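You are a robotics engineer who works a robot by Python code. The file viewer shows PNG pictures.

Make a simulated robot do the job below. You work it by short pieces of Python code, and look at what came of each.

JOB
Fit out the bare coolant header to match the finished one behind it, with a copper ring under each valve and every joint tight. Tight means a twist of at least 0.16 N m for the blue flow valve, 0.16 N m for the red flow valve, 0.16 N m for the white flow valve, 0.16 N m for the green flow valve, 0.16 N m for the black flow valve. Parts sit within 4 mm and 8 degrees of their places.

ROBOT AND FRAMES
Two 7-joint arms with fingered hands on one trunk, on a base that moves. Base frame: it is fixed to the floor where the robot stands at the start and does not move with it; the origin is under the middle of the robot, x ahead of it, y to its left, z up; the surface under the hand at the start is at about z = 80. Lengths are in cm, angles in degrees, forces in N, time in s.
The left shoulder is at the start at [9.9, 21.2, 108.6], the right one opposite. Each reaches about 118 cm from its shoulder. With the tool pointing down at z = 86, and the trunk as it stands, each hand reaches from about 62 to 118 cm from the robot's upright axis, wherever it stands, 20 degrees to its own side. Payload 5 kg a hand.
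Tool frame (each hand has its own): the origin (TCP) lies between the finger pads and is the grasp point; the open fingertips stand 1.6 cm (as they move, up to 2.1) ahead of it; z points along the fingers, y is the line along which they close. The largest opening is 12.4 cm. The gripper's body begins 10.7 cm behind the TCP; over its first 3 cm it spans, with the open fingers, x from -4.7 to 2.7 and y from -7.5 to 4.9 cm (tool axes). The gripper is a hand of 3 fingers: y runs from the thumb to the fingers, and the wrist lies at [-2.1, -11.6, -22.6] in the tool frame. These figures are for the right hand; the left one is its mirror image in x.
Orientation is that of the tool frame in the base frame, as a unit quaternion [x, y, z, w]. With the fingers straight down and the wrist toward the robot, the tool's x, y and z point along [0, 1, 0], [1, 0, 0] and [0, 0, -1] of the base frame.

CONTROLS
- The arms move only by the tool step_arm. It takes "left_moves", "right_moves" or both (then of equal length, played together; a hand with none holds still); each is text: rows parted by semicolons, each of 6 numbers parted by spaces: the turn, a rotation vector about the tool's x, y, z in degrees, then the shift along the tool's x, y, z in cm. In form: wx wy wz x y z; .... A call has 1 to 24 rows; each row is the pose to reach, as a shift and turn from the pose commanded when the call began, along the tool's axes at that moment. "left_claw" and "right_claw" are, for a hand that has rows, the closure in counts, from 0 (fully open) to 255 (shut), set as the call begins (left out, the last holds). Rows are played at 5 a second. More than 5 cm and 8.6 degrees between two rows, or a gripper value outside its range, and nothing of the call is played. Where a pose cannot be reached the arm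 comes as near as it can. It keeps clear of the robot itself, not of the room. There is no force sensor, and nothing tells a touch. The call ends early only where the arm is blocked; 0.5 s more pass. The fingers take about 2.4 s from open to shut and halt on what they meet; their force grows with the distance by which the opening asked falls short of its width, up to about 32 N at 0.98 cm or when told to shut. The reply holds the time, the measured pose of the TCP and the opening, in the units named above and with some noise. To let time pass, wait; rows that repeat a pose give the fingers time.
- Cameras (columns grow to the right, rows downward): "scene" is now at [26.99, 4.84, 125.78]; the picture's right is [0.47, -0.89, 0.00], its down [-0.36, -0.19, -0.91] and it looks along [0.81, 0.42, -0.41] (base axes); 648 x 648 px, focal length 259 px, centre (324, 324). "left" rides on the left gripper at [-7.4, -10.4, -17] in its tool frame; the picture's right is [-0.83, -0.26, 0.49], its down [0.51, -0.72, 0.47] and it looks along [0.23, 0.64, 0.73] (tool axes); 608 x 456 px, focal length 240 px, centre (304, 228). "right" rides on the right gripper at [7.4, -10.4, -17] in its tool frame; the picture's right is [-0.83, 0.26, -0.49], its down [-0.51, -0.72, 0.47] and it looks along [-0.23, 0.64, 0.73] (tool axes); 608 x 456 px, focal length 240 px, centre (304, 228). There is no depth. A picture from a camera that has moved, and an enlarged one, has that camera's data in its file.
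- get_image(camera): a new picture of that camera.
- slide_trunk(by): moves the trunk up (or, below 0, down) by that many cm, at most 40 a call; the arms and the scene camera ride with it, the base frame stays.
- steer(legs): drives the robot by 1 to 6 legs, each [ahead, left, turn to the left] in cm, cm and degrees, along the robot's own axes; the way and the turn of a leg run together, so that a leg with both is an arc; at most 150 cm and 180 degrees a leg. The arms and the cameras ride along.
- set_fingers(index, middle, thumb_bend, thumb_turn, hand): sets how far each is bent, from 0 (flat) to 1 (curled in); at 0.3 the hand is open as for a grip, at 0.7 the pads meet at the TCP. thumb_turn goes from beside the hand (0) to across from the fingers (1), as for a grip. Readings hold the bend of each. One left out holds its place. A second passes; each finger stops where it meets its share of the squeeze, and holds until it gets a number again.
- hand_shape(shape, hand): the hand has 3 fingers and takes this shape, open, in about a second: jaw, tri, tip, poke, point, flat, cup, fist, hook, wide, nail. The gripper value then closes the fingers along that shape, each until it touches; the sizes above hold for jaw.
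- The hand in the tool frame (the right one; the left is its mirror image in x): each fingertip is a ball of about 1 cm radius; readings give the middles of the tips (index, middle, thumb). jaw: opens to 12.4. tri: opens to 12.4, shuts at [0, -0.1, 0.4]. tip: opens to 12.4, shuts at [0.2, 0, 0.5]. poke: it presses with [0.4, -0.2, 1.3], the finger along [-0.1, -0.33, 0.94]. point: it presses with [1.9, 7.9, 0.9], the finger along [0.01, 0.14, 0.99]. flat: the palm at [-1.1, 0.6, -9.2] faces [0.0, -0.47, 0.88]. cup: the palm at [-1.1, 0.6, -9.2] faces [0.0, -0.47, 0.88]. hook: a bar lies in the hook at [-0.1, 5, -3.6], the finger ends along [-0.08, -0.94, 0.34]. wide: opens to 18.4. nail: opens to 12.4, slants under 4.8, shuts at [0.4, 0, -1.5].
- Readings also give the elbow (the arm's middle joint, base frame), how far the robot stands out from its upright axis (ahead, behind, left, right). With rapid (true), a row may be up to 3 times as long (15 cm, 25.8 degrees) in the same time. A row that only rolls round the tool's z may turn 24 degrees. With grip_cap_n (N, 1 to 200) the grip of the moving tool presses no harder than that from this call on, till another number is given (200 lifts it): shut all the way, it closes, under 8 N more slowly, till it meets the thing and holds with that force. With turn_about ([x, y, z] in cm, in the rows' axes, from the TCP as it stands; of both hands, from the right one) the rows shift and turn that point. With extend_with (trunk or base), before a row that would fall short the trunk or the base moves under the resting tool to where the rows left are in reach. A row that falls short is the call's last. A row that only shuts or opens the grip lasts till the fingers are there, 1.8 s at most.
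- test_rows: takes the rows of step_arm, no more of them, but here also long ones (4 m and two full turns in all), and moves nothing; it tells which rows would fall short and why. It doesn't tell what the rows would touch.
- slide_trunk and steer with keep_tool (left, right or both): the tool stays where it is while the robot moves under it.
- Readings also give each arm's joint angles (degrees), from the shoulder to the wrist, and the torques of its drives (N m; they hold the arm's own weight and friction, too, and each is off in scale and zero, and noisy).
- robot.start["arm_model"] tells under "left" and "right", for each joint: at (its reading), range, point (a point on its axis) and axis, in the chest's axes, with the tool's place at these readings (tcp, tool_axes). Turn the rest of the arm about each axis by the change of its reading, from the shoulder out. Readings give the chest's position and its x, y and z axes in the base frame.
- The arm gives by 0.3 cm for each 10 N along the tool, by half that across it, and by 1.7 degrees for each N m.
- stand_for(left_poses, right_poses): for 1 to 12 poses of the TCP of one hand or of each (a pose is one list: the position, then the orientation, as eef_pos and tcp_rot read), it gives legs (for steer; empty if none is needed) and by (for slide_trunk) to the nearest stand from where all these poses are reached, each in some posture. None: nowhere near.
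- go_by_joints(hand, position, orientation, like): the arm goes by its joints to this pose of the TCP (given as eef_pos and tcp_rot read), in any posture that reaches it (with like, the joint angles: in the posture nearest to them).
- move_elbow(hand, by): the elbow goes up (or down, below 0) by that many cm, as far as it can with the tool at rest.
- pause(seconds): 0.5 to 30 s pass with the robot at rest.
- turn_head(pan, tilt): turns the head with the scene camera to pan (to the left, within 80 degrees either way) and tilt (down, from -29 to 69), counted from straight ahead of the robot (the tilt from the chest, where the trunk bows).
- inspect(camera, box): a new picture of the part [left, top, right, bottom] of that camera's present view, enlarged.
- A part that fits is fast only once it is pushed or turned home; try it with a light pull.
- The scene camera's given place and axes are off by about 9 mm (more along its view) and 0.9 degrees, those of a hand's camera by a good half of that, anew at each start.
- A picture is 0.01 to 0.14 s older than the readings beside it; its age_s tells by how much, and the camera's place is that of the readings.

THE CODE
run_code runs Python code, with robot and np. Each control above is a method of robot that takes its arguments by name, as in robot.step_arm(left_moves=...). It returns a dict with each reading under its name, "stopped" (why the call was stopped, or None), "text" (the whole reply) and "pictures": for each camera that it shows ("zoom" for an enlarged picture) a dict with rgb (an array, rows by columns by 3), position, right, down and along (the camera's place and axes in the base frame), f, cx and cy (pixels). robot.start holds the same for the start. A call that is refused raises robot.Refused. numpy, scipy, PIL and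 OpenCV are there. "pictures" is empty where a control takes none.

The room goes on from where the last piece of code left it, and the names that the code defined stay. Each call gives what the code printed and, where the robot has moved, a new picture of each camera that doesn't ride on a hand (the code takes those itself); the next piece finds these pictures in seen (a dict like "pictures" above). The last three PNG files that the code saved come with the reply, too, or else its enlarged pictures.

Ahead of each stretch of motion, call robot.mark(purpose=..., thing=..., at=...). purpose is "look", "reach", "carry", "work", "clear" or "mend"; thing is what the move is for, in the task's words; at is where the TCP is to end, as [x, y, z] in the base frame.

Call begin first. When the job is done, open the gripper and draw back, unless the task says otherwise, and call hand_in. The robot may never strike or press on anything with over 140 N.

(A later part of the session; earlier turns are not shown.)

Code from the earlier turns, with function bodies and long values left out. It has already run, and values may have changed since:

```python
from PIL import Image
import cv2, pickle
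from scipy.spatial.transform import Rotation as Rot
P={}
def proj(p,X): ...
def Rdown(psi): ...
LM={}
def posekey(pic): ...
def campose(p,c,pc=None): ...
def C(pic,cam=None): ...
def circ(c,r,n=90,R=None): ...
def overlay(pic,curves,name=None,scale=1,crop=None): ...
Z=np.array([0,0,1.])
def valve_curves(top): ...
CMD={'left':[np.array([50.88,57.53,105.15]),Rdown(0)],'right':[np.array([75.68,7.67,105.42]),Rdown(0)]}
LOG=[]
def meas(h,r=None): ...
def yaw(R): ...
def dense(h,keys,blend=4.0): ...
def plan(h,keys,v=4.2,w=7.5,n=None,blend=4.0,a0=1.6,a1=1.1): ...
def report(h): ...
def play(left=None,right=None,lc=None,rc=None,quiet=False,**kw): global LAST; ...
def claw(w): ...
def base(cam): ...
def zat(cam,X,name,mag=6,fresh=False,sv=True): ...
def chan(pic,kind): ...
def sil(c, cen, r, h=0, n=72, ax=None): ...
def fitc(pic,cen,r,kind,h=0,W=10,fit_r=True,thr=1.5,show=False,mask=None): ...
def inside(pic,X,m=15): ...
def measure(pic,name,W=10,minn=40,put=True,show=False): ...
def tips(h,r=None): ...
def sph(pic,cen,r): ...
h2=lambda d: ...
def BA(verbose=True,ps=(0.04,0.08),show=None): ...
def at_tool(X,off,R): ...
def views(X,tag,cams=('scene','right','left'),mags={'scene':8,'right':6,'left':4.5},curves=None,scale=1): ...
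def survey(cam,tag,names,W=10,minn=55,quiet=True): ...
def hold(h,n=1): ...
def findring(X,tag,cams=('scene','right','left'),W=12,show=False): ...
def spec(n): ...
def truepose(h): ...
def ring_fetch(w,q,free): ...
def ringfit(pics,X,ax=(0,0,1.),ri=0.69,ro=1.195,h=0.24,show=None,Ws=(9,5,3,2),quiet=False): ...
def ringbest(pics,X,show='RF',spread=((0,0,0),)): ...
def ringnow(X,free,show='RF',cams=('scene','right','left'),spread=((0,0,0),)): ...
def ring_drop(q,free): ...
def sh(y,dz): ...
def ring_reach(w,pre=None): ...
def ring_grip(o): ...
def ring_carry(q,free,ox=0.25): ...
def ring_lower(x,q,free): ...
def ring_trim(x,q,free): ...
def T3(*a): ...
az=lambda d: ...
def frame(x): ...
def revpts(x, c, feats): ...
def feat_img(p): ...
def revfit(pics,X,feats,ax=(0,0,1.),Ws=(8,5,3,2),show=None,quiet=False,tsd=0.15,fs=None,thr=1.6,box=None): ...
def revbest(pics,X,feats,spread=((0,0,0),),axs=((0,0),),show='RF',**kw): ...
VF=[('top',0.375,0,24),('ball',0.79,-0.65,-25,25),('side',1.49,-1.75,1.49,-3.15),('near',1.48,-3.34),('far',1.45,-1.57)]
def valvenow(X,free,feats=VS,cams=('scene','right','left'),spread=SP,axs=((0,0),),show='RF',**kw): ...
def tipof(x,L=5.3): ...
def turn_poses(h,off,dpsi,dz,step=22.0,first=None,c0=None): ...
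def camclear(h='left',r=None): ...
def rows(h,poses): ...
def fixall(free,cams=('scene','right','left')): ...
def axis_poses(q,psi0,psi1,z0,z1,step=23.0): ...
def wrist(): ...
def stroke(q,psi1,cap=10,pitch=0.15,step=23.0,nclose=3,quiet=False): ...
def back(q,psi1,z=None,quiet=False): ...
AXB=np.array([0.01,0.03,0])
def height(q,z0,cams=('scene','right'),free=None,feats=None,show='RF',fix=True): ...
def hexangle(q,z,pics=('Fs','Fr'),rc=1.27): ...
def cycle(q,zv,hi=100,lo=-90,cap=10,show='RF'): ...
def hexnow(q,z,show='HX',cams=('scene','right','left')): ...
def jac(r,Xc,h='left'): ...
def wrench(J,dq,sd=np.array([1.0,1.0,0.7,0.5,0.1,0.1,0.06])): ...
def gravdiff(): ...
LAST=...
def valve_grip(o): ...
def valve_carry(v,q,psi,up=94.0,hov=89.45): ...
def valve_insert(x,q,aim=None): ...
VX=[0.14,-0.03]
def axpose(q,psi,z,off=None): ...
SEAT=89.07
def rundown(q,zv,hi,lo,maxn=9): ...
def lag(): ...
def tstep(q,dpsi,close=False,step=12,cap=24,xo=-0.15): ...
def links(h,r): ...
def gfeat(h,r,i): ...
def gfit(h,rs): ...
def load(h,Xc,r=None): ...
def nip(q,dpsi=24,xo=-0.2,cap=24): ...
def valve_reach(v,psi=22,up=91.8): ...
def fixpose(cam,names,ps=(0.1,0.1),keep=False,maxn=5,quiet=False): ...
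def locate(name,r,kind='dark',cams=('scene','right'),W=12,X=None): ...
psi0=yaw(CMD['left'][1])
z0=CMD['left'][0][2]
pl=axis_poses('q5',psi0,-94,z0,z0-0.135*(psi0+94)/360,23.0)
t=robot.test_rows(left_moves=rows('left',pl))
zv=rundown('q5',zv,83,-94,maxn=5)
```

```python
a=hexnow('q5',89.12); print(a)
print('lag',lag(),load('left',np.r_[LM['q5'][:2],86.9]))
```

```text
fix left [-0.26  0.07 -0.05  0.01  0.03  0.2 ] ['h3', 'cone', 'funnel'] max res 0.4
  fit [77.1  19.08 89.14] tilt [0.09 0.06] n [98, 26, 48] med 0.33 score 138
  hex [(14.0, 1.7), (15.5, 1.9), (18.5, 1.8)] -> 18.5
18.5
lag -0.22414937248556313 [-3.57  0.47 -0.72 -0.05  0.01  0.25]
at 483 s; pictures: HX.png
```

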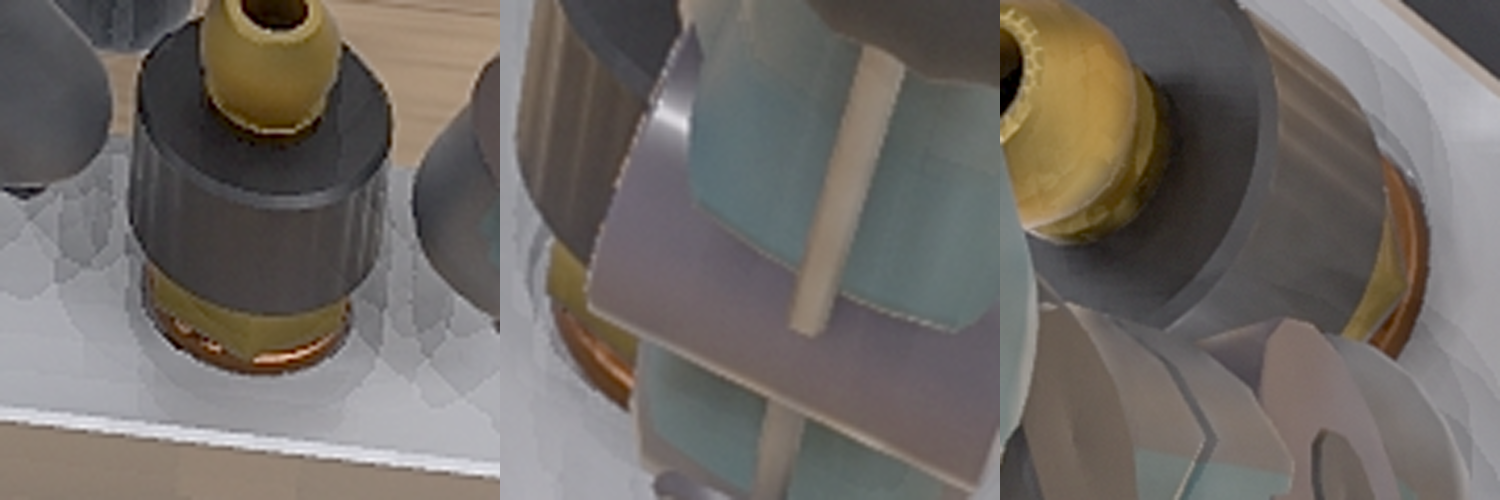

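```python
tstep('q5',72,close=True,step=18,xo=-0.2); print(load('left',np.r_[LM['q5'][:2],86.9]))
a=hexnow('q5',89.09); print(a)
```

```text
psi 11 lag 0.45 err [-0.14 -0.04 -0.21] w 2.13 [[-0.8, 2.06, 0.52], [1.57, 1.52, 0.23], [-0.54, -2.07, 0.27]] wrist [-1.89 -0.21 -0.62] None
[ 1.14  0.66  1.04  0.02  0.02 -0.32]
  fix left [ 0.06  0.11 -0.11  0.09  0.    0.05] ['h3', 'cone', 'funnel', 'b3', 'b2'] max res 0.6
  fit [77.07 19.03 89.14] tilt [-0.43 -0.73] n [29, 76, 60] med 0.40 score 123
  hex [(21.5, 1.4), (17.0, 1.7), (49.0, 1.5)] -> 19.5
19.5
at 486 s; pictures: scene, HX.png
```

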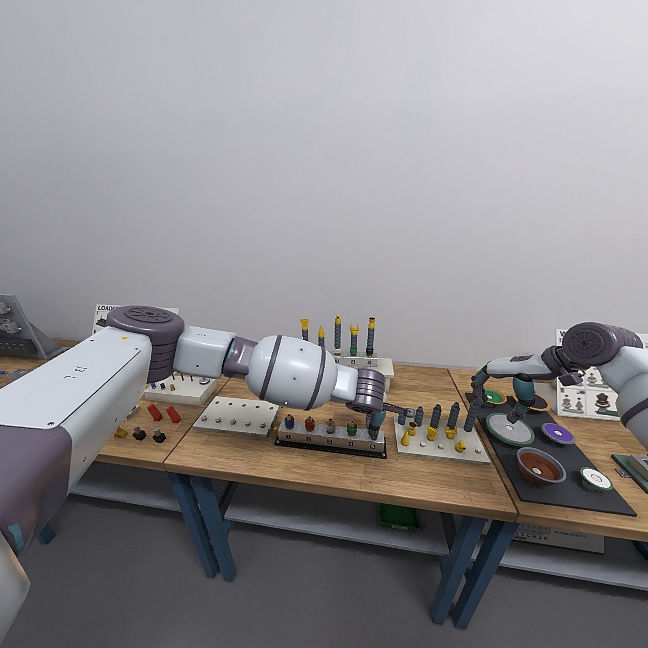

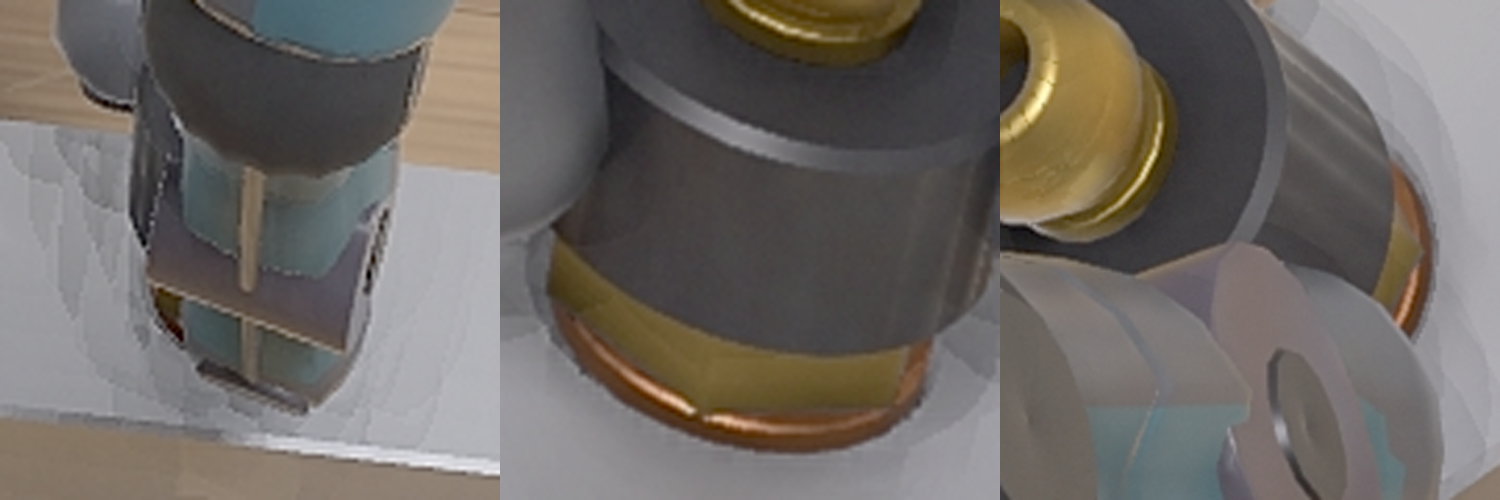

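```python
tstep('q5',10,close=False,step=7,xo=-0.2); print(load('left',np.r_[LM['q5'][:2],86.9]))
a=hexnow('q5',89.09); print(a)
```

```text
psi 1 lag 0.46 err [-0.13 -0.26 -0.14] w 2.2 [[-0.78, 1.93, 0.41], [1.6, 1.7, 0.39], [-0.37, -2.04, 0.35]] wrist [-2.52 -1.16 -0.95] None
[ 1.39  6.98  4.45 -0.07  0.03 -0.48]
  fix left [ 0.12  0.05 -0.14 -0.03 -0.03  0.01] ['h3', 'cone', 'funnel', 'b4', 'b3'] max res 0.3
  fit [77.07 19.03 89.13] tilt [-0.5  -0.81] n [34, 75, 49] med 0.41 score 120
  hex [(34.0, 1.9), (13.0, 1.9), (47.0, 2.0)] -> 15.5
15.5
at 487 s; pictures: scene, HX.png
```

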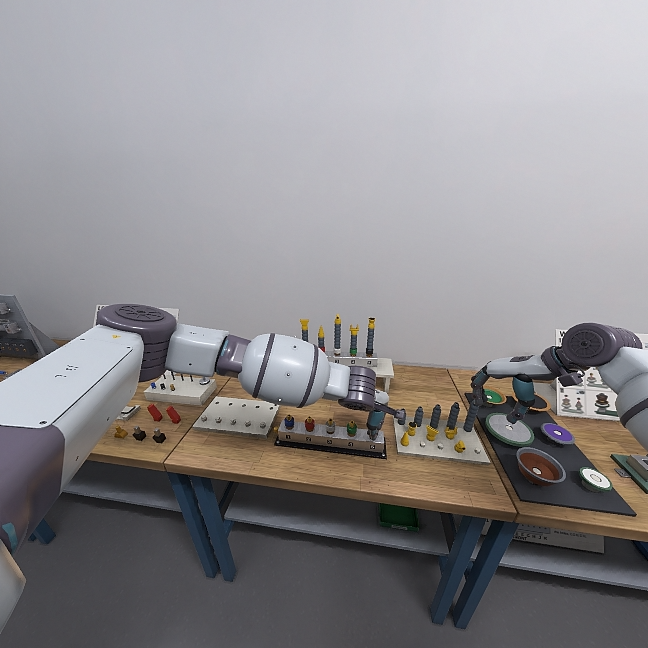

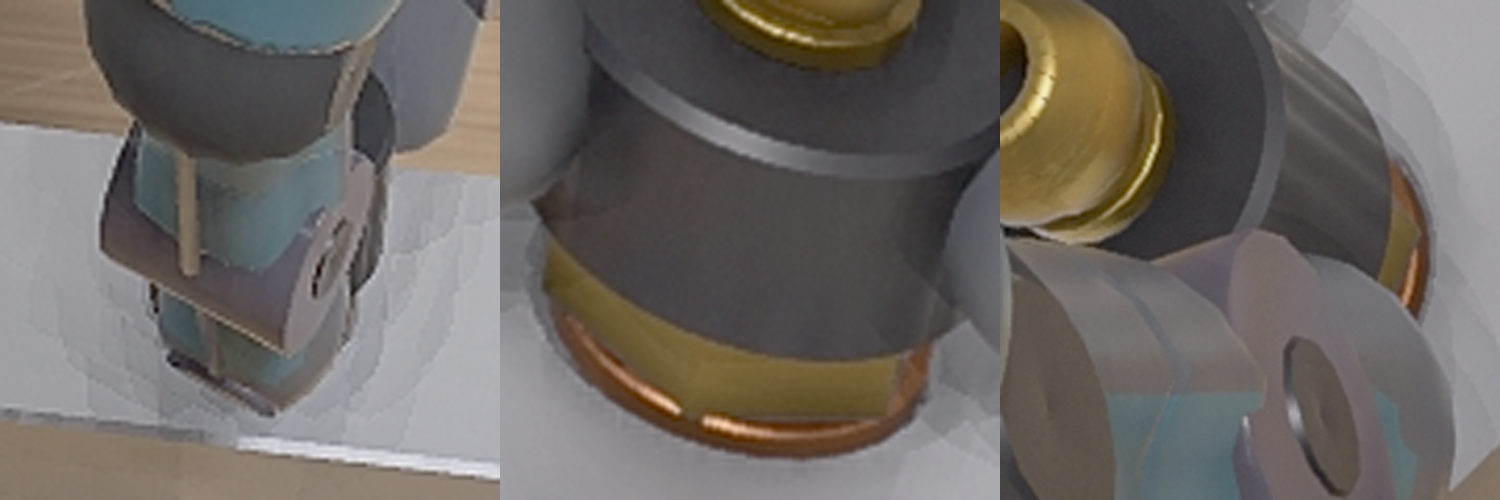

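```python
def lg(i):
    c,r=LOG[i]; p,R=meas('left',r); l=np.degrees(Rot.from_matrix(R@c['left'][1].T).as_rotvec())[2]
    print(i,'t',r['t'],'psi %.0f'%yaw(c['left'][1]),'xy',c['left'][0][:2].round(1),'lag %.2f'%l,'w',r['left_grip_width'],'thumb',r['left_fingertips'][2],'load',load('left',np.r_[p[:2],86.9],r).round(2))
for i in range(len(LOG)-62,len(LOG)): lg(i)
```

```text
90 t 262.2 psi -90 xy [72.7 31.1] lag -0.23 w 2.02 thumb [-0.09, -2.29, 0.31] load [ 4.29 -0.56 -1.08 -0.05 -0.03  0.02]
91 t 266.2 psi 91 xy [73.2 31. ] lag 0.03 w 3.4 thumb [0.02, -2.78, 0.42] load [ 0.11 -0.9   1.22 -0.01  0.   -0.02]
92 t 270.1 psi -90 xy [72.7 31.1] lag -0.11 w 2.23 thumb [-0.03, -2.22, 0.31] load [ 4.03 -1.85 -0.42 -0.02 -0.02  0.07]
93 t 274.4 psi 91 xy [73.2 31. ] lag 0.03 w 3.4 thumb [0.01, -2.89, 0.33] load [-0.15 -0.3  -0.2  -0.03  0.06  0.16]
94 t 278.7 psi -90 xy [72.7 31.1] lag -0.11 w 2.27 thumb [-0.14, -2.3, 0.24] load [ 3.15 -2.23 -0.08  0.02 -0.02  0.05]
95 t 282.7 psi 91 xy [73.2 31. ] lag 0.26 w 3.38 thumb [0.01, -2.87, 0.31] load [-0.94 -0.04 -1.75 -0.02  0.03  0.1 ]
96 t 286.5 psi -90 xy [72.7 31.1] lag -0.00 w 2.26 thumb [-0.19, -2.2, 0.32] load [ 2.17 -1.38  0.9  -0.08 -0.01  0.15]
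97 t 290.5 psi 91 xy [73.2 31. ] lag -0.08 w 3.36 thumb [0.03, -2.78, 0.5] load [-1.75  0.83 -1.2  -0.03  0.03 -0.1 ]
98 t 294.3 psi -90 xy [72.7 31.1] lag 0.11 w 2.16 thumb [-0.1, -2.36, 0.3] load [ 3.2  -0.11  0.47  0.04 -0.03  0.16]
99 t 298.3 psi 91 xy [73.2 31. ] lag 0.03 w 3.2 thumb [-0.02, -2.83, 0.38] load [-1.81  1.52 -1.85  0.03 -0.04  0.08]
100 t 301.9 psi -90 xy [72.7 31.1] lag 0.23 w 2.11 thumb [-0.19, -2.22, 0.26] load [ 3.81 -0.4   2.85 -0.03  0.    0.1 ]
101 t 305.8 psi 91 xy [73.2 31. ] lag -0.20 w 3.25 thumb [-0.06, -2.78, 0.43] load [-1.65  1.35 -0.03 -0.    0.02  0.17]
102 t 309.8 psi -90 xy [72.7 31.1] lag 0.11 w 2.18 thumb [-0.13, -2.26, 0.26] load [ 4.8  -1.47  0.29 -0.05 -0.07  0.29]
103 t 313.8 psi 91 xy [73.2 31. ] lag -0.31 w 3.18 thumb [-0.05, -2.71, 0.43] load [-2.3   2.22 -2.34  0.02 -0.04  0.19]
104 t 317.8 psi -90 xy [72.7 31.1] lag 0.23 w 2.22 thumb [-0.39, -2.22, 0.36] load [ 2.21 -1.1   0.08  0.   -0.01  0.02]
105 t 321.8 psi 91 xy [73.2 31. ] lag -0.31 w 3.39 thumb [-0.05, -2.8, 0.32] load [-3.86  2.2   0.46 -0.04  0.03  0.11]
106 t 324.1 psi 46 xy [72.8 31.2] lag 0.21 w 2.2 thumb [-0.75, -1.92, 0.32] load [-3.96  7.64 -2.43  0.01  0.01 -0.29]
107 t 325.5 psi 46 xy [72.8 31.2] lag -0.16 w 3.02 thumb [-0.61, -2.39, 0.26] load [ 0.85  0.78 -0.19  0.01 -0.01 -0.1 ]
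108 t 327.8 psi 22 xy [72.9 31.3] lag 0.17 w 1.89 thumb [-0.62, -2.25, 0.28] load [ 3.28  0.76  1.77 -0.07  0.03 -0.23]
109 t 332.3 psi 22 xy [74.9 55.5] lag -0.08 w 4.1 thumb [0.02, -3.05, 0.18] load [-0.99 -0.4   1.34  0.03 -0.02  0.09]
110 t 333.6 psi 22 xy [74.9 55.5] lag -0.08 w 2.44 thumb [-0.05, -2.41, 0.25] load [ 0.64  0.36 -1.65  0.06  0.04 -0.03]
111 t 337.5 psi 82 xy [75.4 25. ] lag -0.02 w 2.24 thumb [-0.02, -2.36, 0.34] load [ 0.47 -1.15  2.86 -0.01  0.03  0.02]
112 t 338.7 psi 82 xy [75.3 25. ] lag -0.02 w 2.24 thumb [-0.02, -2.36, 0.34] load [ 1.01 -1.36 -0.63 -0.01 -0.    0.07]
113 t 341.6 psi -92 xy [74.8 25. ] lag -0.18 w 2.22 thumb [-0.08, -2.32, 0.31] load [ 1.99 -0.84 -1.52 -0.07 -0.01 -0.01]
114 t 345.7 psi 87 xy [75.4 25. ] lag 0.14 w 3.42 thumb [-0.12, -2.76, 0.35] load [ 1.14 -0.8   1.65 -0.03  0.04 -0.04]
115 t 350.2 psi -92 xy [74.8 25. ] lag 0.05 w 1.88 thumb [-0.14, -2.24, 0.43] load [ 4.66 -1.75  0.05 -0.02 -0.01  0.02]
116 t 354.3 psi 87 xy [75.4 25. ] lag -0.09 w 3.3 thumb [0.06, -2.69, 0.37] load [ 0.45 -0.76  0.18 -0.02 -0.01  0.03]
117 t 358.4 psi -92 xy [74.8 25. ] lag -0.06 w 1.97 thumb [-0.19, -2.24, 0.41] load [ 3.82 -0.83 -0.06  0.03 -0.01 -0.16]
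118 t 362.6 psi 87 xy [75.4 25. ] lag -0.09 w 3.16 thumb [0.01, -2.64, 0.4] load [-0.27 -0.88  1.47 -0.02  0.01  0.22]
119 t 366.9 psi -92 xy [74.8 25. ] lag -0.06 w 2.14 thumb [-0.28, -2.27, 0.35] load [ 3.97 -1.53  0.22 -0.02 -0.03 -0.03]
120 t 370.9 psi 87 xy [75.4 25. ] lag 0.14 w 3.3 thumb [0.02, -2.77, 0.4] load [ 0.08  0.54 -0.44 -0.04  0.03  0.15]
121 t 375.1 psi -92 xy [74.8 25. ] lag 0.05 w 2.18 thumb [-0.11, -2.2, 0.32] load [ 5.7  -1.91  1.62 -0.05 -0.02 -0.16]
122 t 379.1 psi 87 xy [75.4 25. ] lag 0.02 w 3.39 thumb [-0.01, -2.7, 0.33] load [-0.32  0.23  0.02 -0.03  0.04  0.06]
123 t 383.0 psi -92 xy [74.8 25. ] lag 0.28 w 2.14 thumb [0.01, -2.35, 0.31] load [ 4.78 -2.63 -1.29 -0.05 -0.02  0.13]
124 t 387.1 psi 87 xy [75.4 25. ] lag -0.32 w 3.32 thumb [-0.03, -2.81, 0.43] load [-1.31  0.99 -1.56  0.02  0.01  0.01]
125 t 391.0 psi -92 xy [74.8 25. ] lag 0.17 w 2.0 thumb [-0.08, -2.17, 0.39] load [ 1.4  -2.26  0.53 -0.02  0.02 -0.17]
126 t 395.1 psi 87 xy [75.4 25. ] lag 0.14 w 3.13 thumb [-0.02, -2.66, 0.39] load [-2.47  0.7  -0.36  0.   -0.    0.05]
127 t 398.9 psi -92 xy [74.8 25. ] lag 0.17 w 2.01 thumb [-0.13, -2.18, 0.4] load [ 2.32 -1.47 -0.43  0.01 -0.02  0.11]
128 t 403.0 psi 87 xy [75.4 25. ] lag -0.09 w 3.22 thumb [-0.06, -2.75, 0.39] load [-2.81  0.39  0.93 -0.01 -0.01  0.1 ]
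129 t 405.3 psi 25 xy [75.  25.2] lag 0.73 w 1.96 thumb [-0.78, -1.92, 0.32] load [ 0.9   4.88  0.48 -0.02 -0.02 -0.4 ]
130 t 410.7 psi 22 xy [69.7 70.2] lag 0.17 w 4.09 thumb [-0.09, -3.13, 0.28] load [-1.73 -1.43  2.13  0.02 -0.01 -0.08]
131 t 412.1 psi 22 xy [69.9 70.2] lag 0.17 w 2.33 thumb [-0.04, -2.36, 0.3] load [ 0.05  0.25  0.1  -0.02 -0.04  0.01]
132 t 416.7 psi 78 xy [77.6 18.9] lag -0.06 w 2.01 thumb [-0.07, -2.25, 0.29] load [ 0.8  -1.26  2.5  -0.05  0.03 -0.01]
133 t 418.0 psi 78 xy [77.5 19. ] lag -0.06 w 2.03 thumb [-0.07, -2.25, 0.29] load [ 0.88 -0.99 -0.31 -0.05  0.08 -0.14]
134 t 420.7 psi -94 xy [77. 19.] lag 0.22 w 2.05 thumb [-0.32, -2.24, 0.3] load [ 2.83 -0.25 -3.66 -0.02 -0.02  0.03]
135 t 425.1 psi 83 xy [77.5 18.9] lag -0.22 w 3.19 thumb [-0.01, -2.69, 0.45] load [ 0.69 -2.57  3.23 -0.07  0.06  0.08]
136 t 429.3 psi -94 xy [77. 19.] lag -0.24 w 1.93 thumb [-0.11, -2.25, 0.36] load [ 4.82 -1.13  0.94  0.02 -0.01 -0.02]
137 t 433.5 psi 83 xy [77.5 18.9] lag -0.11 w 3.49 thumb [0.02, -2.82, 0.3] load [ 0.64 -0.9   2.12 -0.05  0.08  0.06]
138 t 437.5 psi -94 xy [77. 19.] lag -0.01 w 2.16 thumb [-0.17, -2.17, 0.38] load [ 7.04 -2.3  -0.36 -0.07  0.03 -0.05]
139 t 441.9 psi 83 xy [77.5 18.9] lag 0.00 w 3.2 thumb [0.04, -2.76, 0.38] load [ 0.03 -1.53  2.29 -0.05  0.04 -0.11]
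140 t 446.1 psi -94 xy [77. 19.] lag -0.01 w 2.09 thumb [-0.09, -2.17, 0.41] load [ 2.54 -2.22 -0.25 -0.01  0.01  0.15]
141 t 450.2 psi 83 xy [77.5 18.9] lag -0.11 w 3.25 thumb [-0.02, -2.84, 0.37] load [-0.43 -0.95  1.44 -0.02  0.    0.06]
142 t 454.5 psi -94 xy [77. 19.] lag -0.24 w 2.25 thumb [-0.15, -2.13, 0.32] load [ 2.04 -2.85 -0.63  0.04 -0.04  0.09]
143 t 458.7 psi 83 xy [77.5 18.9] lag -0.22 w 3.42 thumb [0.03, -2.81, 0.34] load [-1.23 -0.01  1.21 -0.03  0.05  0.17]
144 t 462.5 psi -94 xy [77. 19.] lag 0.33 w 2.16 thumb [-0.15, -2.13, 0.28] load [ 5.27 -0.74  1.06  0.   -0.    0.01]
145 t 466.8 psi 83 xy [77.5 18.9] lag -0.11 w 3.1 thumb [-0.09, -2.73, 0.39] load [-2.1  -0.01  0.87 -0.01  0.02  0.29]
146 t 471.1 psi -94 xy [77. 19.] lag -0.01 w 2.07 thumb [-0.15, -2.2, 0.29] load [ 4.77 -2.55  0.88  0.01 -0.01 -0.14]
147 t 475.3 psi 83 xy [77.5 18.9] lag 0.12 w 3.28 thumb [0.0, -2.76, 0.47] load [-2.28  0.74  0.31 -0.03  0.02 -0.02]
148 t 479.3 psi -94 xy [77. 19.] lag 0.22 w 1.97 thumb [-0.08, -2.24, 0.36] load [ 3.5  -1.54  1.16 -0.   -0.01 -0.08]
149 t 483.4 psi 83 xy [77.5 18.9] lag -0.22 w 3.45 thumb [0.01, -2.8, 0.29] load [-3.56  0.47 -0.72 -0.05  0.01  0.26]
150 t 485.8 psi 11 xy [77.1 19.2] lag 0.45 w 2.13 thumb [-0.54, -2.07, 0.27] load [ 1.14  0.66  1.05  0.02  0.02 -0.32]
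151 t 486.9 psi 1 xy [77.1 19.2] lag 0.46 w 2.2 thumb [-0.37, -2.04, 0.35] load [ 1.39  7.01  4.47 -0.07  0.03 -0.47]
at 487 s; pictures: none, as the robot has not moved
```

```python
for i in range(36,90):
    c,r=LOG[i]
    if abs(r['left_grip_width']-2.1)<1.4: lg(i)
```

```text
36 t 71.7 psi -25 xy [76.6 18.2] lag -0.16 w 3.25 thumb [-0.07, -2.65, 0.28] load [ 0.22 -0.51 -0.1   0.04 -0.01  0.02]
38 t 76.6 psi 22 xy [73.2 60.4] lag -0.40 w 2.25 thumb [0.01, -2.27, 0.27] load [-0.16 -0.39 -0.14  0.05 -0.01  0.03]
39 t 79.3 psi 42 xy [68.7 43. ] lag -0.01 w 2.16 thumb [-0.06, -2.25, 0.33] load [-0.51 -0.44  1.71  0.04 -0.03 -0.05]
40 t 80.6 psi 42 xy [68.7 42.9] lag -0.01 w 2.19 thumb [-0.06, -2.25, 0.33] load [-0.35  0.23 -2.62  0.03 -0.02  0.09]
41 t 82.8 psi -118 xy [68.2 43.2] lag 0.09 w 2.11 thumb [-0.18, -2.31, 0.38] load [-0.47 -4.22 -2.46 -0.05 -0.03  0.  ]
42 t 86.8 psi 70 xy [68.8 43. ] lag 0.08 w 3.1 thumb [0.02, -2.74, 0.39] load [ 0.6  -0.35  0.5   0.03  0.03  0.02]
43 t 93.6 psi -80 xy [68.3 43.1] lag 0.10 w 1.98 thumb [-0.15, -2.14, 0.45] load [ 4.76 -0.37  1.75  0.01 -0.01 -0.03]
44 t 97.9 psi 110 xy [69.  43.2] lag 0.04 w 3.28 thumb [0.04, -2.66, 0.44] load [ 0.42 -0.16 -0.55 -0.05  0.01 -0.03]
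45 t 102.3 psi -95 xy [68.3 43.2] lag 0.07 w 2.3 thumb [-0.22, -2.16, 0.34] load [ 2.06 -4.01 -1.17 -0.07 -0.04  0.04]
46 t 106.5 psi 100 xy [69.1 43.1] lag 0.10 w 3.15 thumb [0.01, -2.78, 0.34] load [ 1.36 -0.51  0.72  0.04 -0.05 -0.08]
47 t 110.7 psi -95 xy [68.3 43.2] lag 0.07 w 1.96 thumb [-0.05, -2.13, 0.43] load [ 5.27 -4.07 -0.35 -0.03 -0.02 -0.03]
48 t 114.9 psi 100 xy [69.1 43.1] lag -0.13 w 3.39 thumb [0.04, -2.85, 0.41] load [ 0.89 -0.6   0.73  0.01  0.01 -0.  ]
49 t 118.9 psi -90 xy [68.3 43.1] lag -0.00 w 2.32 thumb [-0.11, -1.99, 0.25] load [ 5.61 -3.43 -1.52 -0.07 -0.03  0.13]
50 t 123.0 psi 100 xy [69.1 43.1] lag 0.10 w 3.49 thumb [0.01, -2.76, 0.22] load [ 1.25 -1.25  0.79 -0.03  0.04  0.05]
51 t 127.0 psi -90 xy [68.3 43.1] lag -0.00 w 2.23 thumb [-0.07, -2.12, 0.3] load [ 8.22 -2.33  1.48  0.04 -0.03 -0.12]
52 t 131.3 psi 100 xy [69.1 43.1] lag -0.13 w 3.33 thumb [0.03, -2.76, 0.31] load [ 0.43 -0.69  0.    0.01 -0.04  0.04]
53 t 135.4 psi -90 xy [68.3 43.1] lag -0.11 w 2.29 thumb [-0.14, -2.19, 0.31] load [ 7.7  -2.57 -0.62  0.04 -0.01 -0.07]
54 t 139.6 psi 100 xy [69.1 43.1] lag 0.10 w 3.46 thumb [-0.02, -2.81, 0.33] load [ 1.02  0.44  0.02 -0.03  0.03 -0.13]
55 t 143.5 psi -90 xy [68.3 43.1] lag -0.23 w 2.31 thumb [-0.18, -2.25, 0.29] load [ 5.34 -2.12 -0.46  0.03 -0.02  0.12]
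56 t 147.7 psi 100 xy [69.1 43.1] lag -0.02 w 3.34 thumb [0.02, -2.62, 0.42] load [ 1.05 -0.48  1.16  0.02 -0.01  0.03]
57 t 151.6 psi -90 xy [68.3 43.1] lag 0.11 w 2.14 thumb [0.04, -2.25, 0.33] load [ 4.9  -0.77 -1.17 -0.07  0.   -0.09]
58 t 155.8 psi 100 xy [69.1 43.1] lag -0.13 w 3.25 thumb [0.01, -2.78, 0.4] load [ 1.51 -1.2   1.86  0.   -0.   -0.02]
59 t 159.8 psi 30 xy [68.8 42.9] lag -0.51 w 1.56 thumb [-0.86, -1.31, 0.17] load [-8.58 10.22  3.66 -0.01 -0.02 -0.02]
61 t 165.4 psi 6 xy [68.8 43.2] lag 0.49 w 1.97 thumb [-0.63, -2.27, 0.3] load [ 2.86 -0.94  1.76  0.09 -0.01 -0.19]
64 t 173.4 psi 22 xy [67.9 75.1] lag -0.14 w 2.07 thumb [-0.12, -2.15, 0.41] load [-0.4  -0.18 -0.38 -0.01 -0.01  0.11]
65 t 177.4 psi 90 xy [71.2 37.1] lag -0.11 w 2.03 thumb [0.01, -2.25, 0.38] load [ 1.08 -0.75  1.46  0.01 -0.03  0.02]
66 t 178.6 psi 90 xy [71.1 37. ] lag -0.11 w 2.03 thumb [0.01, -2.25, 0.38] load [-0.08 -2.01 -0.72  0.02 -0.04  0.06]
67 t 181.3 psi -85 xy [70.5 37.1] lag 0.16 w 2.0 thumb [-0.17, -2.22, 0.42] load [ 3.64 -1.38 -3.16 -0.03  0.02  0.  ]
69 t 189.4 psi -88 xy [70.5 37.1] lag -0.05 w 2.28 thumb [-0.2, -2.1, 0.29] load [ 7.18 -3.49 -2.9  -0.06 -0.06  0.23]
70 t 193.5 psi 93 xy [71.1 37.1] lag 0.09 w 3.27 thumb [0.03, -2.86, 0.44] load [ 0.86  0.51  0.89 -0.   -0.   -0.1 ]
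71 t 197.4 psi -88 xy [70.5 37.1] lag 0.06 w 2.24 thumb [-0.07, -2.19, 0.29] load [ 6.23 -3.22 -0.22 -0.06 -0.03 -0.01]
72 t 201.4 psi 93 xy [71.1 37.1] lag -0.25 w 3.32 thumb [0.02, -2.69, 0.45] load [-0.55  0.32 -0.31  0.02 -0.   -0.01]
73 t 205.7 psi -88 xy [70.5 37.1] lag -0.17 w 2.33 thumb [-0.09, -2.22, 0.35] load [ 3.86 -2.35  0.47  0.02 -0.02 -0.02]
74 t 209.8 psi 93 xy [71.1 37.1] lag 0.09 w 3.06 thumb [-0.03, -2.75, 0.45] load [ 0.12  1.04 -0.52 -0.02 -0.   -0.07]
75 t 213.6 psi -88 xy [70.5 37.1] lag -0.05 w 1.9 thumb [-0.12, -2.23, 0.38] load [ 4.68 -1.54  2.23 -0.02 -0.03  0.13]
76 t 217.6 psi 93 xy [71.1 37.1] lag 0.09 w 3.24 thumb [0.02, -2.89, 0.37] load [-1.18  0.66 -0.05  0.01 -0.01 -0.11]
77 t 221.7 psi -88 xy [70.5 37.1] lag -0.17 w 2.05 thumb [-0.2, -2.22, 0.41] load [ 3.77 -1.52  0.36 -0.04  0.01 -0.13]
78 t 225.7 psi 93 xy [71.1 37.1] lag -0.25 w 3.27 thumb [-0.03, -2.79, 0.42] load [-1.68  1.11 -2.42 -0.06  0.02  0.06]
79 t 229.5 psi -88 xy [70.5 37.1] lag -0.17 w 2.09 thumb [-0.16, -2.21, 0.42] load [ 3.57 -1.   -0.13 -0.03 -0.    0.04]
80 t 233.5 psi 93 xy [71.1 37.1] lag -0.14 w 3.18 thumb [-0.1, -2.78, 0.36] load [-3.05  0.71 -0.02 -0.02 -0.01  0.03]
81 t 237.8 psi -88 xy [70.5 37.1] lag 0.06 w 2.05 thumb [-0.12, -2.16, 0.42] load [ 3.32 -3.3   0.1   0.06 -0.03  0.19]
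82 t 241.8 psi 93 xy [71.1 37.1] lag -0.25 w 3.47 thumb [-0.03, -2.83, 0.28] load [-3.42  2.09 -2.61  0.04  0.    0.2 ]
83 t 244.1 psi 33 xy [70.7 37.2] lag 0.18 w 2.01 thumb [-0.71, -1.9, 0.32] load [ 1.74  3.86 -1.44 -0.02  0.01 -0.31]
84 t 245.6 psi 33 xy [70.7 37.2] lag 0.03 w 3.11 thumb [-0.38, -2.62, 0.31] load [-0.35 -0.76  1.44  0.07 -0.03 -0.06]
85 t 248.1 psi 9 xy [70.8 37.2] lag 0.49 w 1.91 thumb [-0.64, -2.21, 0.26] load [ 3.79 -1.85  0.61  0.04 -0.02 -0.38]
87 t 254.1 psi 22 xy [71.4 65.3] lag 0.17 w 2.16 thumb [-0.02, -2.31, 0.44] load [-0.51  0.75 -0.92  0.08  0.04  0.13]
88 t 258.0 psi 86 xy [73.3 31. ] lag 0.10 w 1.94 thumb [-0.13, -2.36, 0.36] load [ 0.87 -0.73  1.72  0.01  0.   -0.07]
89 t 259.3 psi 86 xy [73.1 31.1] lag -0.01 w 1.94 thumb [-0.13, -2.36, 0.36] load [ 1.69 -0.34 -1.78 -0.    0.06 -0.01]
at 487 s; pictures: none, as the robot has not moved
```

```python
def hexview(qs,cams=('scene','right','left'),name='HV',z=89.07):
    rowsim=[]
    for q in qs:
        X=np.r_[(LM[q]+AXB)[:2],z]; ims=[]; pics=[]
        for cam in cams:
            if not inside('_'+cam,X-Z*4,10): ims.append(np.zeros((300,300,3),np.uint8)); continue
            p=zat(cam,X-Z*3.5,'H'+cam[0],mag=6,sv=False); pics.append(p); c=C(p)
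            uv=proj(c,X-Z*3.9); s=c['f']/((X-Z*3.9-c['position'])@c['along']); k=300/(4.2*s)
            M=np.array([[k,0,150-k*uv[0]],[0,k,150-k*uv[1]]]); im=cv2.warpAffine(P[p]['rgb'],M,(300,300),flags=cv2.INTER_CUBIC)
            ims.append((255*(im/255.)**0.6).astype(np.uint8))
        print(q,end=''); hexangle(q,z-0.06,pics=pics); rowsim.append(np.vstack(ims))
    Image.fromarray(np.hstack(rowsim)).save(name+'.png')
hexview(['q1','q2','q3','q4','q5'])
```

```text
q1  hex [(45.0, 1.7), (43.0, 2.1)] -> 43.5
q2  hex [(28.0, 1.6), (25.5, 3.0), (30.0, 2.0)] -> 25.5
q3  hex [(32.5, 1.5), (21.0, 1.7), (27.5, 2.1)] -> 28.5
q4  hex [(24.0, 1.6), (33.0, 2.4), (24.0, 2.0)] -> 24.0
q5  hex [(7.5, 1.5), (13.5, 1.7), (15.5, 1.7)] -> 15.5
at 487 s; pictures: HV.png
```

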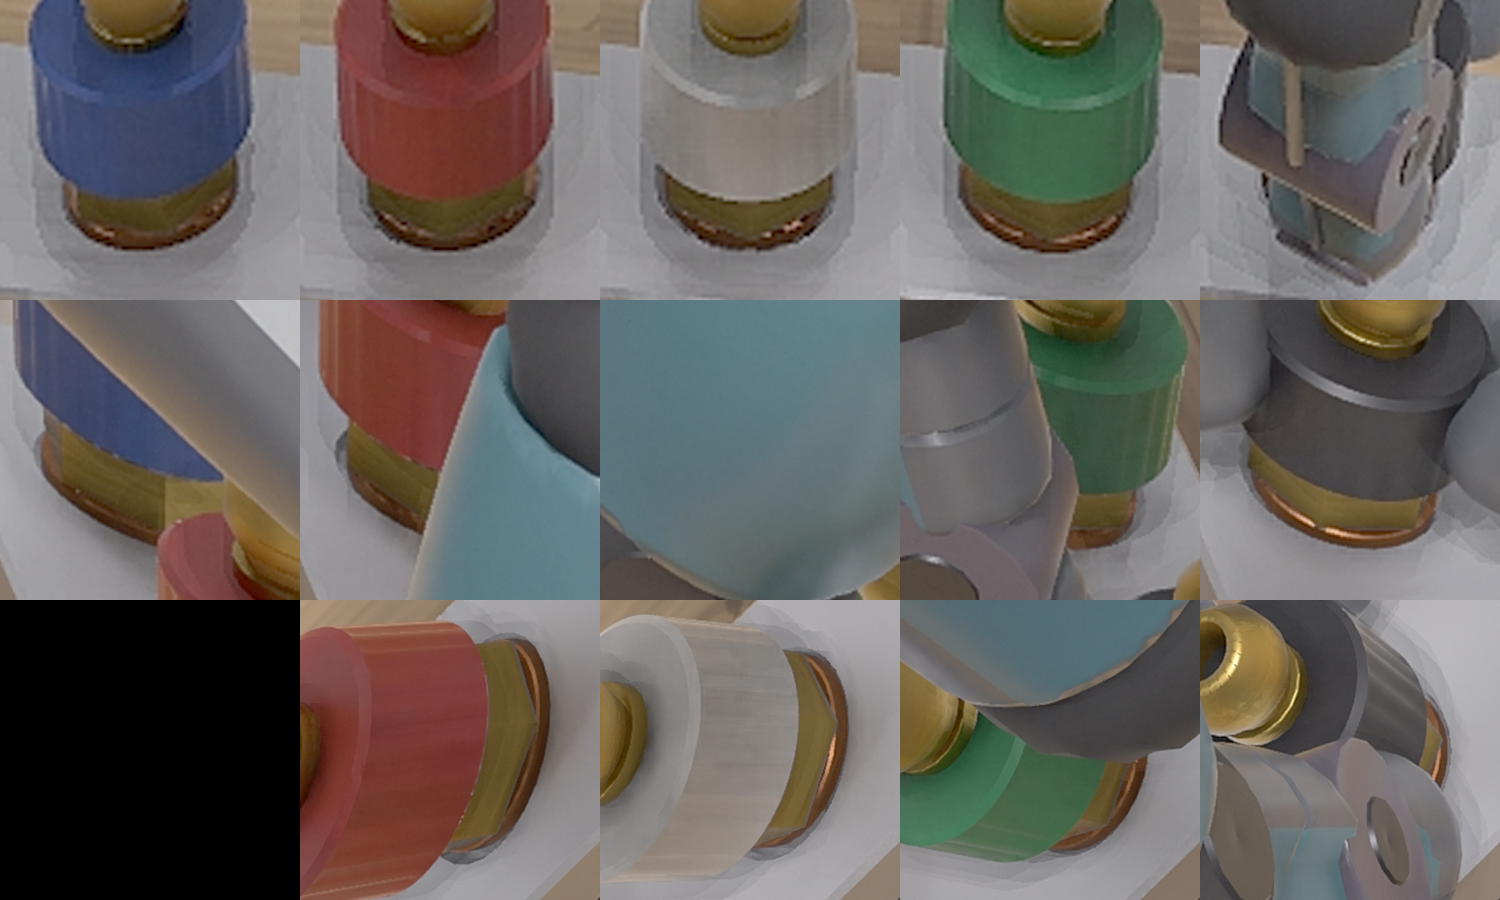

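```python
LM['b5']=np.r_[(LM['q5']+AXB)[:2],89.1]
old=list(VX); VX[:]=[-0.2,0.0]
pe,Re=axpose('q3',32,87.6); VX[:]=old
c,Rc=CMD['left']
robot.mark(purpose='reach',thing='white flow valve',at=pe.round(1).tolist())
pl=hold('left',3)+plan('left',[(c+Z*2.4,Rdown(8),1.5),(pe+Z*2.4,Rdown(28),1.5),(pe,Re)])
print(len(pl))
play(pl,lc=claw(4.4))
X=np.r_[(LM['q3']+AXB)[:2],SEAT]
FREE=['h3','cone','funnel','b5','b4','b2','b1','h4','h5']
xx=valvenow(X,FREE,feats=VF,spread=[(0,0,0),(0.15,0,0),(-0.15,0,0),(0,.15,0),(0,-.15,0)],show=None)
pt,Rt=truepose('left'); o=Rt.T@(xx[:3]-pt); print('valve in tool',o,'lag',lag(),load('left',X-Z*2.2))
hexview(['q2','q3','q4','q5'])
```

```text
11
t 490.4 chest [3.95, -0.02, 129.64]
left pos [72.82 31.29 87.61] err [-0.01  0.1   0.01] rot err [-0.31 -0.09  0.2 ] yaw 32.2 w 4.46 tips [[-0.9, 3.2, 0.44], [1.6, 3.1, 0.48], [0.07, -3.33, 0.31]]
   q [107.1, 56.2, -107.2, 109.1, 40.9, -72.8, 99.9] tq [39.11, 0.88, 17.82, 4.14, -1.7, -0.57, -0.35]
  fix left [-0.11  0.04 -0.08 -0.11  0.12 -0.04] ['h3', 'b5', 'b4', 'b1'] max res 0.5
  fit [72.82 31.09 89.15] tilt [ 0.09 -0.27] n [22, 98, 102] med 0.50 score 154
valve in tool [-0.26  0.   -1.65] lag 0.20260425745237082 [-0.36 -0.03  1.69  0.   -0.02 -0.01]
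q2  hex [(28.5, 1.6), (41.0, 1.5), (11.5, 2.0)] -> 29.5
q3  hex [(35.0, 1.6), (29.5, 1.6), (21.5, 2.0)] -> 30.5
q4  hex [(23.0, 1.7), (16.0, 1.4), (25.0, 1.6)] -> 24.5
q5  hex [(5.5, 1.5), (16.5, 1.5), (16.0, 2.0)] -> 16.5
at 490 s; pictures: scene, HV.png
```

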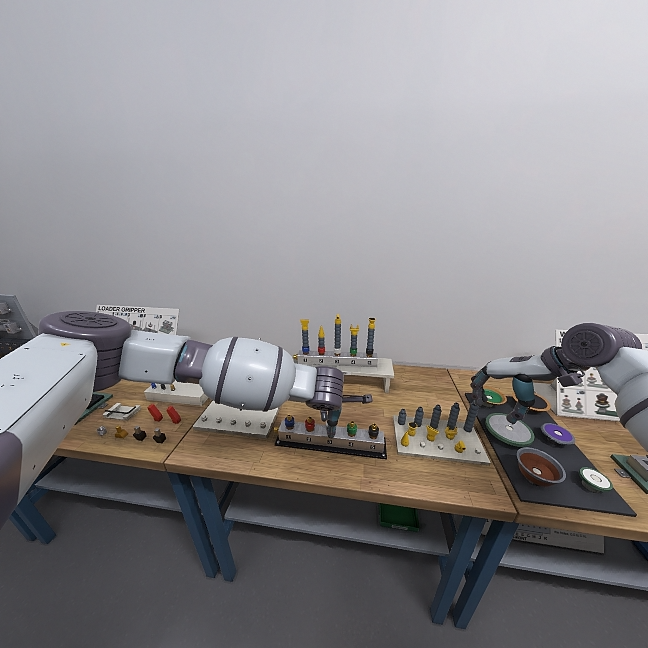

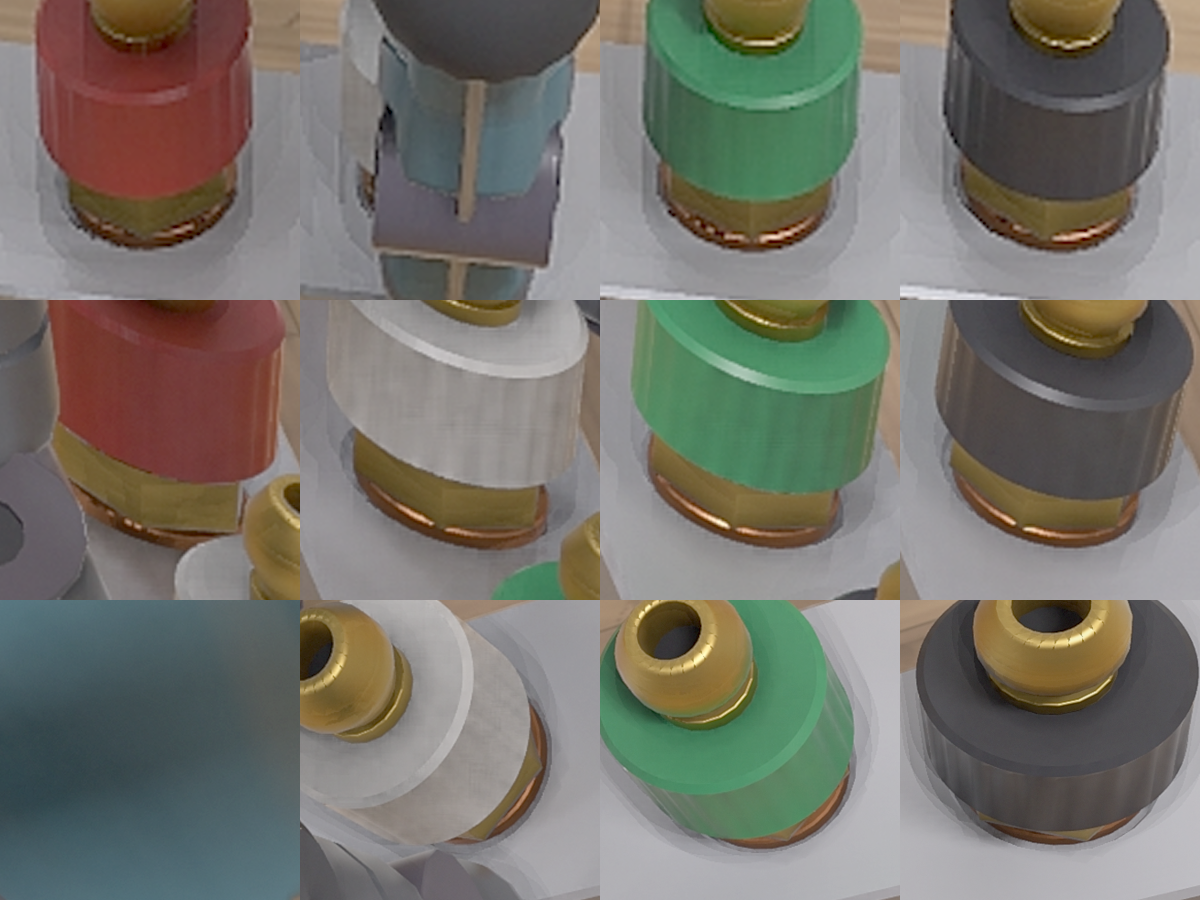

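```python
import shutil; shutil.copy('HV.png','HV0.png') if False else None
robot.mark(purpose='work',thing='white flow valve',at=CMD['left'][0].round(1).tolist())
c,Rc=CMD['left']; xo=-0.2
c0=(c+Rc@np.array([o[0]-xo,o[1]+0.02,0]),Rc)
play([c0]*6+turn_poses('left',(xo,0),-22,0,step=6,c0=c0),lc=255,grip_cap_n=28,quiet=True)
print('  psi %.0f lag %.2f'%(yaw(CMD['left'][1]),lag()),'err',meas('left')[0]-CMD['left'][0],'w',LAST['left_grip_width'],LAST['left_fingertips'],'load',load('left',X-Z*2.2))
for k in range(4):
    r=robot.get_image(camera='right')
    if 'left_joint torques' in r: print(load('left',X-Z*2.2,r), np.degrees(Rot.from_matrix(meas('left',r)[1]@CMD['left'][1].T).as_rotvec())[2], r['left_fingertips'])
fixall(FREE); hexview(['q2','q3','q4','q5'])
```

```text
psi 10 lag 0.71 err [-0.19  0.14 -0.15] w 1.77 [[-0.85, 2.08, 0.48], [1.6, 1.18, 0.47], [-0.4, -2.18, 0.42]] load [ 5.5  -3.12 -0.36  0.03 -0.06 -0.27]
  fix scene [ 0.03  0.01 -0.    0.04  0.02 -0.01] ['h3', 'cone', 'funnel', 'b5', 'b4'] max res 0.4
  fix right [ 0.07  0.08  0.01  0.06  0.   -0.1 ] ['h3', 'cone', 'funnel', 'b5', 'b4'] max res 0.5
  fix left [-0.    0.17 -0.12  0.06  0.02  0.07] ['h3', 'cone', 'funnel', 'b5', 'b4'] max res 0.6
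q2  hex [(28.5, 1.6), (24.5, 1.7), (31.0, 3.0)] -> 29.5
q3  hex [(46.5, 1.8), (24.0, 1.6), (45.0, 1.6)] -> 26.0
q4  hex [(16.5, 1.6), (17.0, 1.4), (22.5, 1.9)] -> 22.5
q5  hex [(7.5, 1.6), (19.0, 1.4), (16.5, 2.3)] -> 16.5
at 494 s; pictures: scene, HV.png
```

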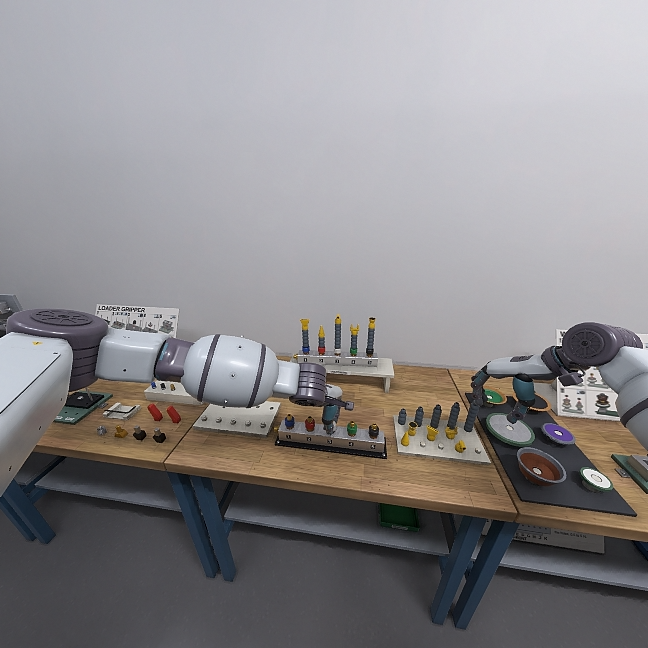

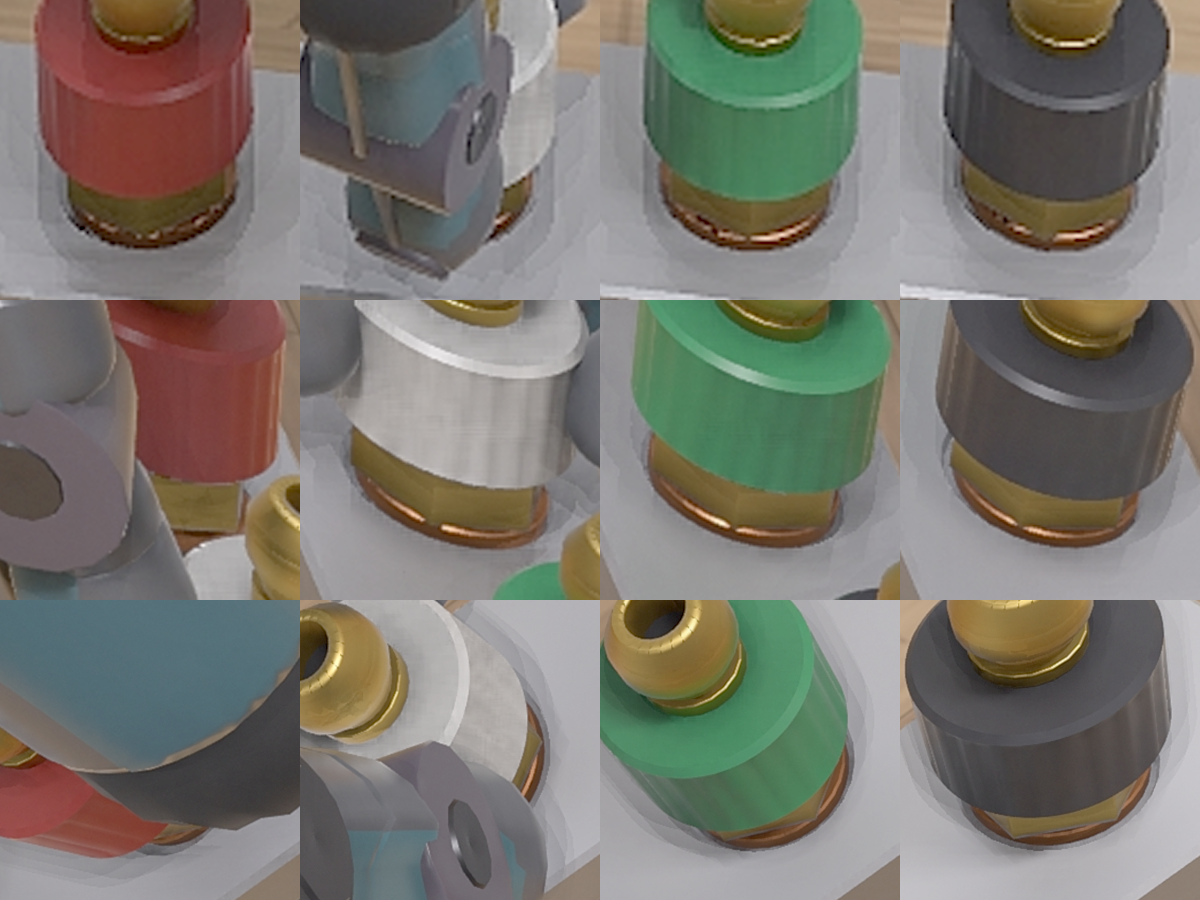

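```python
old=list(VX); VX[:]=[-0.2,0.0]
pe,Re=axpose('q1',20,90.6); VX[:]=old
c,Rc=CMD['left']
robot.mark(purpose='clear',thing='white flow valve',at=pe.round(1).tolist())
pl=hold('left',3)+plan('left',[(c+Z*2.8,Rdown(12),1.8),(pe,Re)])
play(pl,lc=claw(4.4))
FREE=['h3','cone','funnel','b5','b4','b3','b2','h4','h5']
fixall(FREE); hexview(['q1','q2','q3','q4','q5'])
```

```text
t 497.4 chest [3.82, 0.01, 129.87]
left pos [68.43 43.26 90.69] err [-0.12 -0.03  0.09] rot err [-0.23 -0.12  0.04] yaw 20.0 w 4.44 tips [[-0.97, 3.06, 0.57], [1.53, 3.17, 0.45], [-0.03, -3.28, 0.35]]
   q [111.0, 73.1, -109.1, 112.5, 43.4, -57.7, 78.0] tq [30.57, -1.2, 18.59, 3.51, -1.56, -0.14, -0.37]
  fix scene [ 0.03  0.01 -0.    0.05  0.02 -0.01] ['h3', 'cone', 'funnel', 'b5', 'b4'] max res 0.4
  fix right [ 0.08  0.08  0.01  0.06  0.   -0.1 ] ['h3', 'cone', 'funnel', 'b5', 'b4'] max res 0.5
  fix left [-0.03  0.04  0.1  -0.02 -0.02  0.03] ['b4', 'b3', 'b2'] max res 0.3
q1  hex [(28.0, 1.6), (30.0, 1.5), (44.5, 2.0)] -> 46.0
q2  hex [(26.0, 1.5), (30.0, 1.6), (29.0, 1.7)] -> 30.0
q3  hex [(21.0, 1.5), (26.0, 1.6), (56.0, 1.7)] -> 21.5
q4  hex [(15.5, 1.5), (33.0, 1.4), (24.0, 2.3)] -> 22.5
q5  hex [(16.0, 1.5), (17.5, 1.5)] -> 17.0
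at 497 s; pictures: scene, HV.png
```

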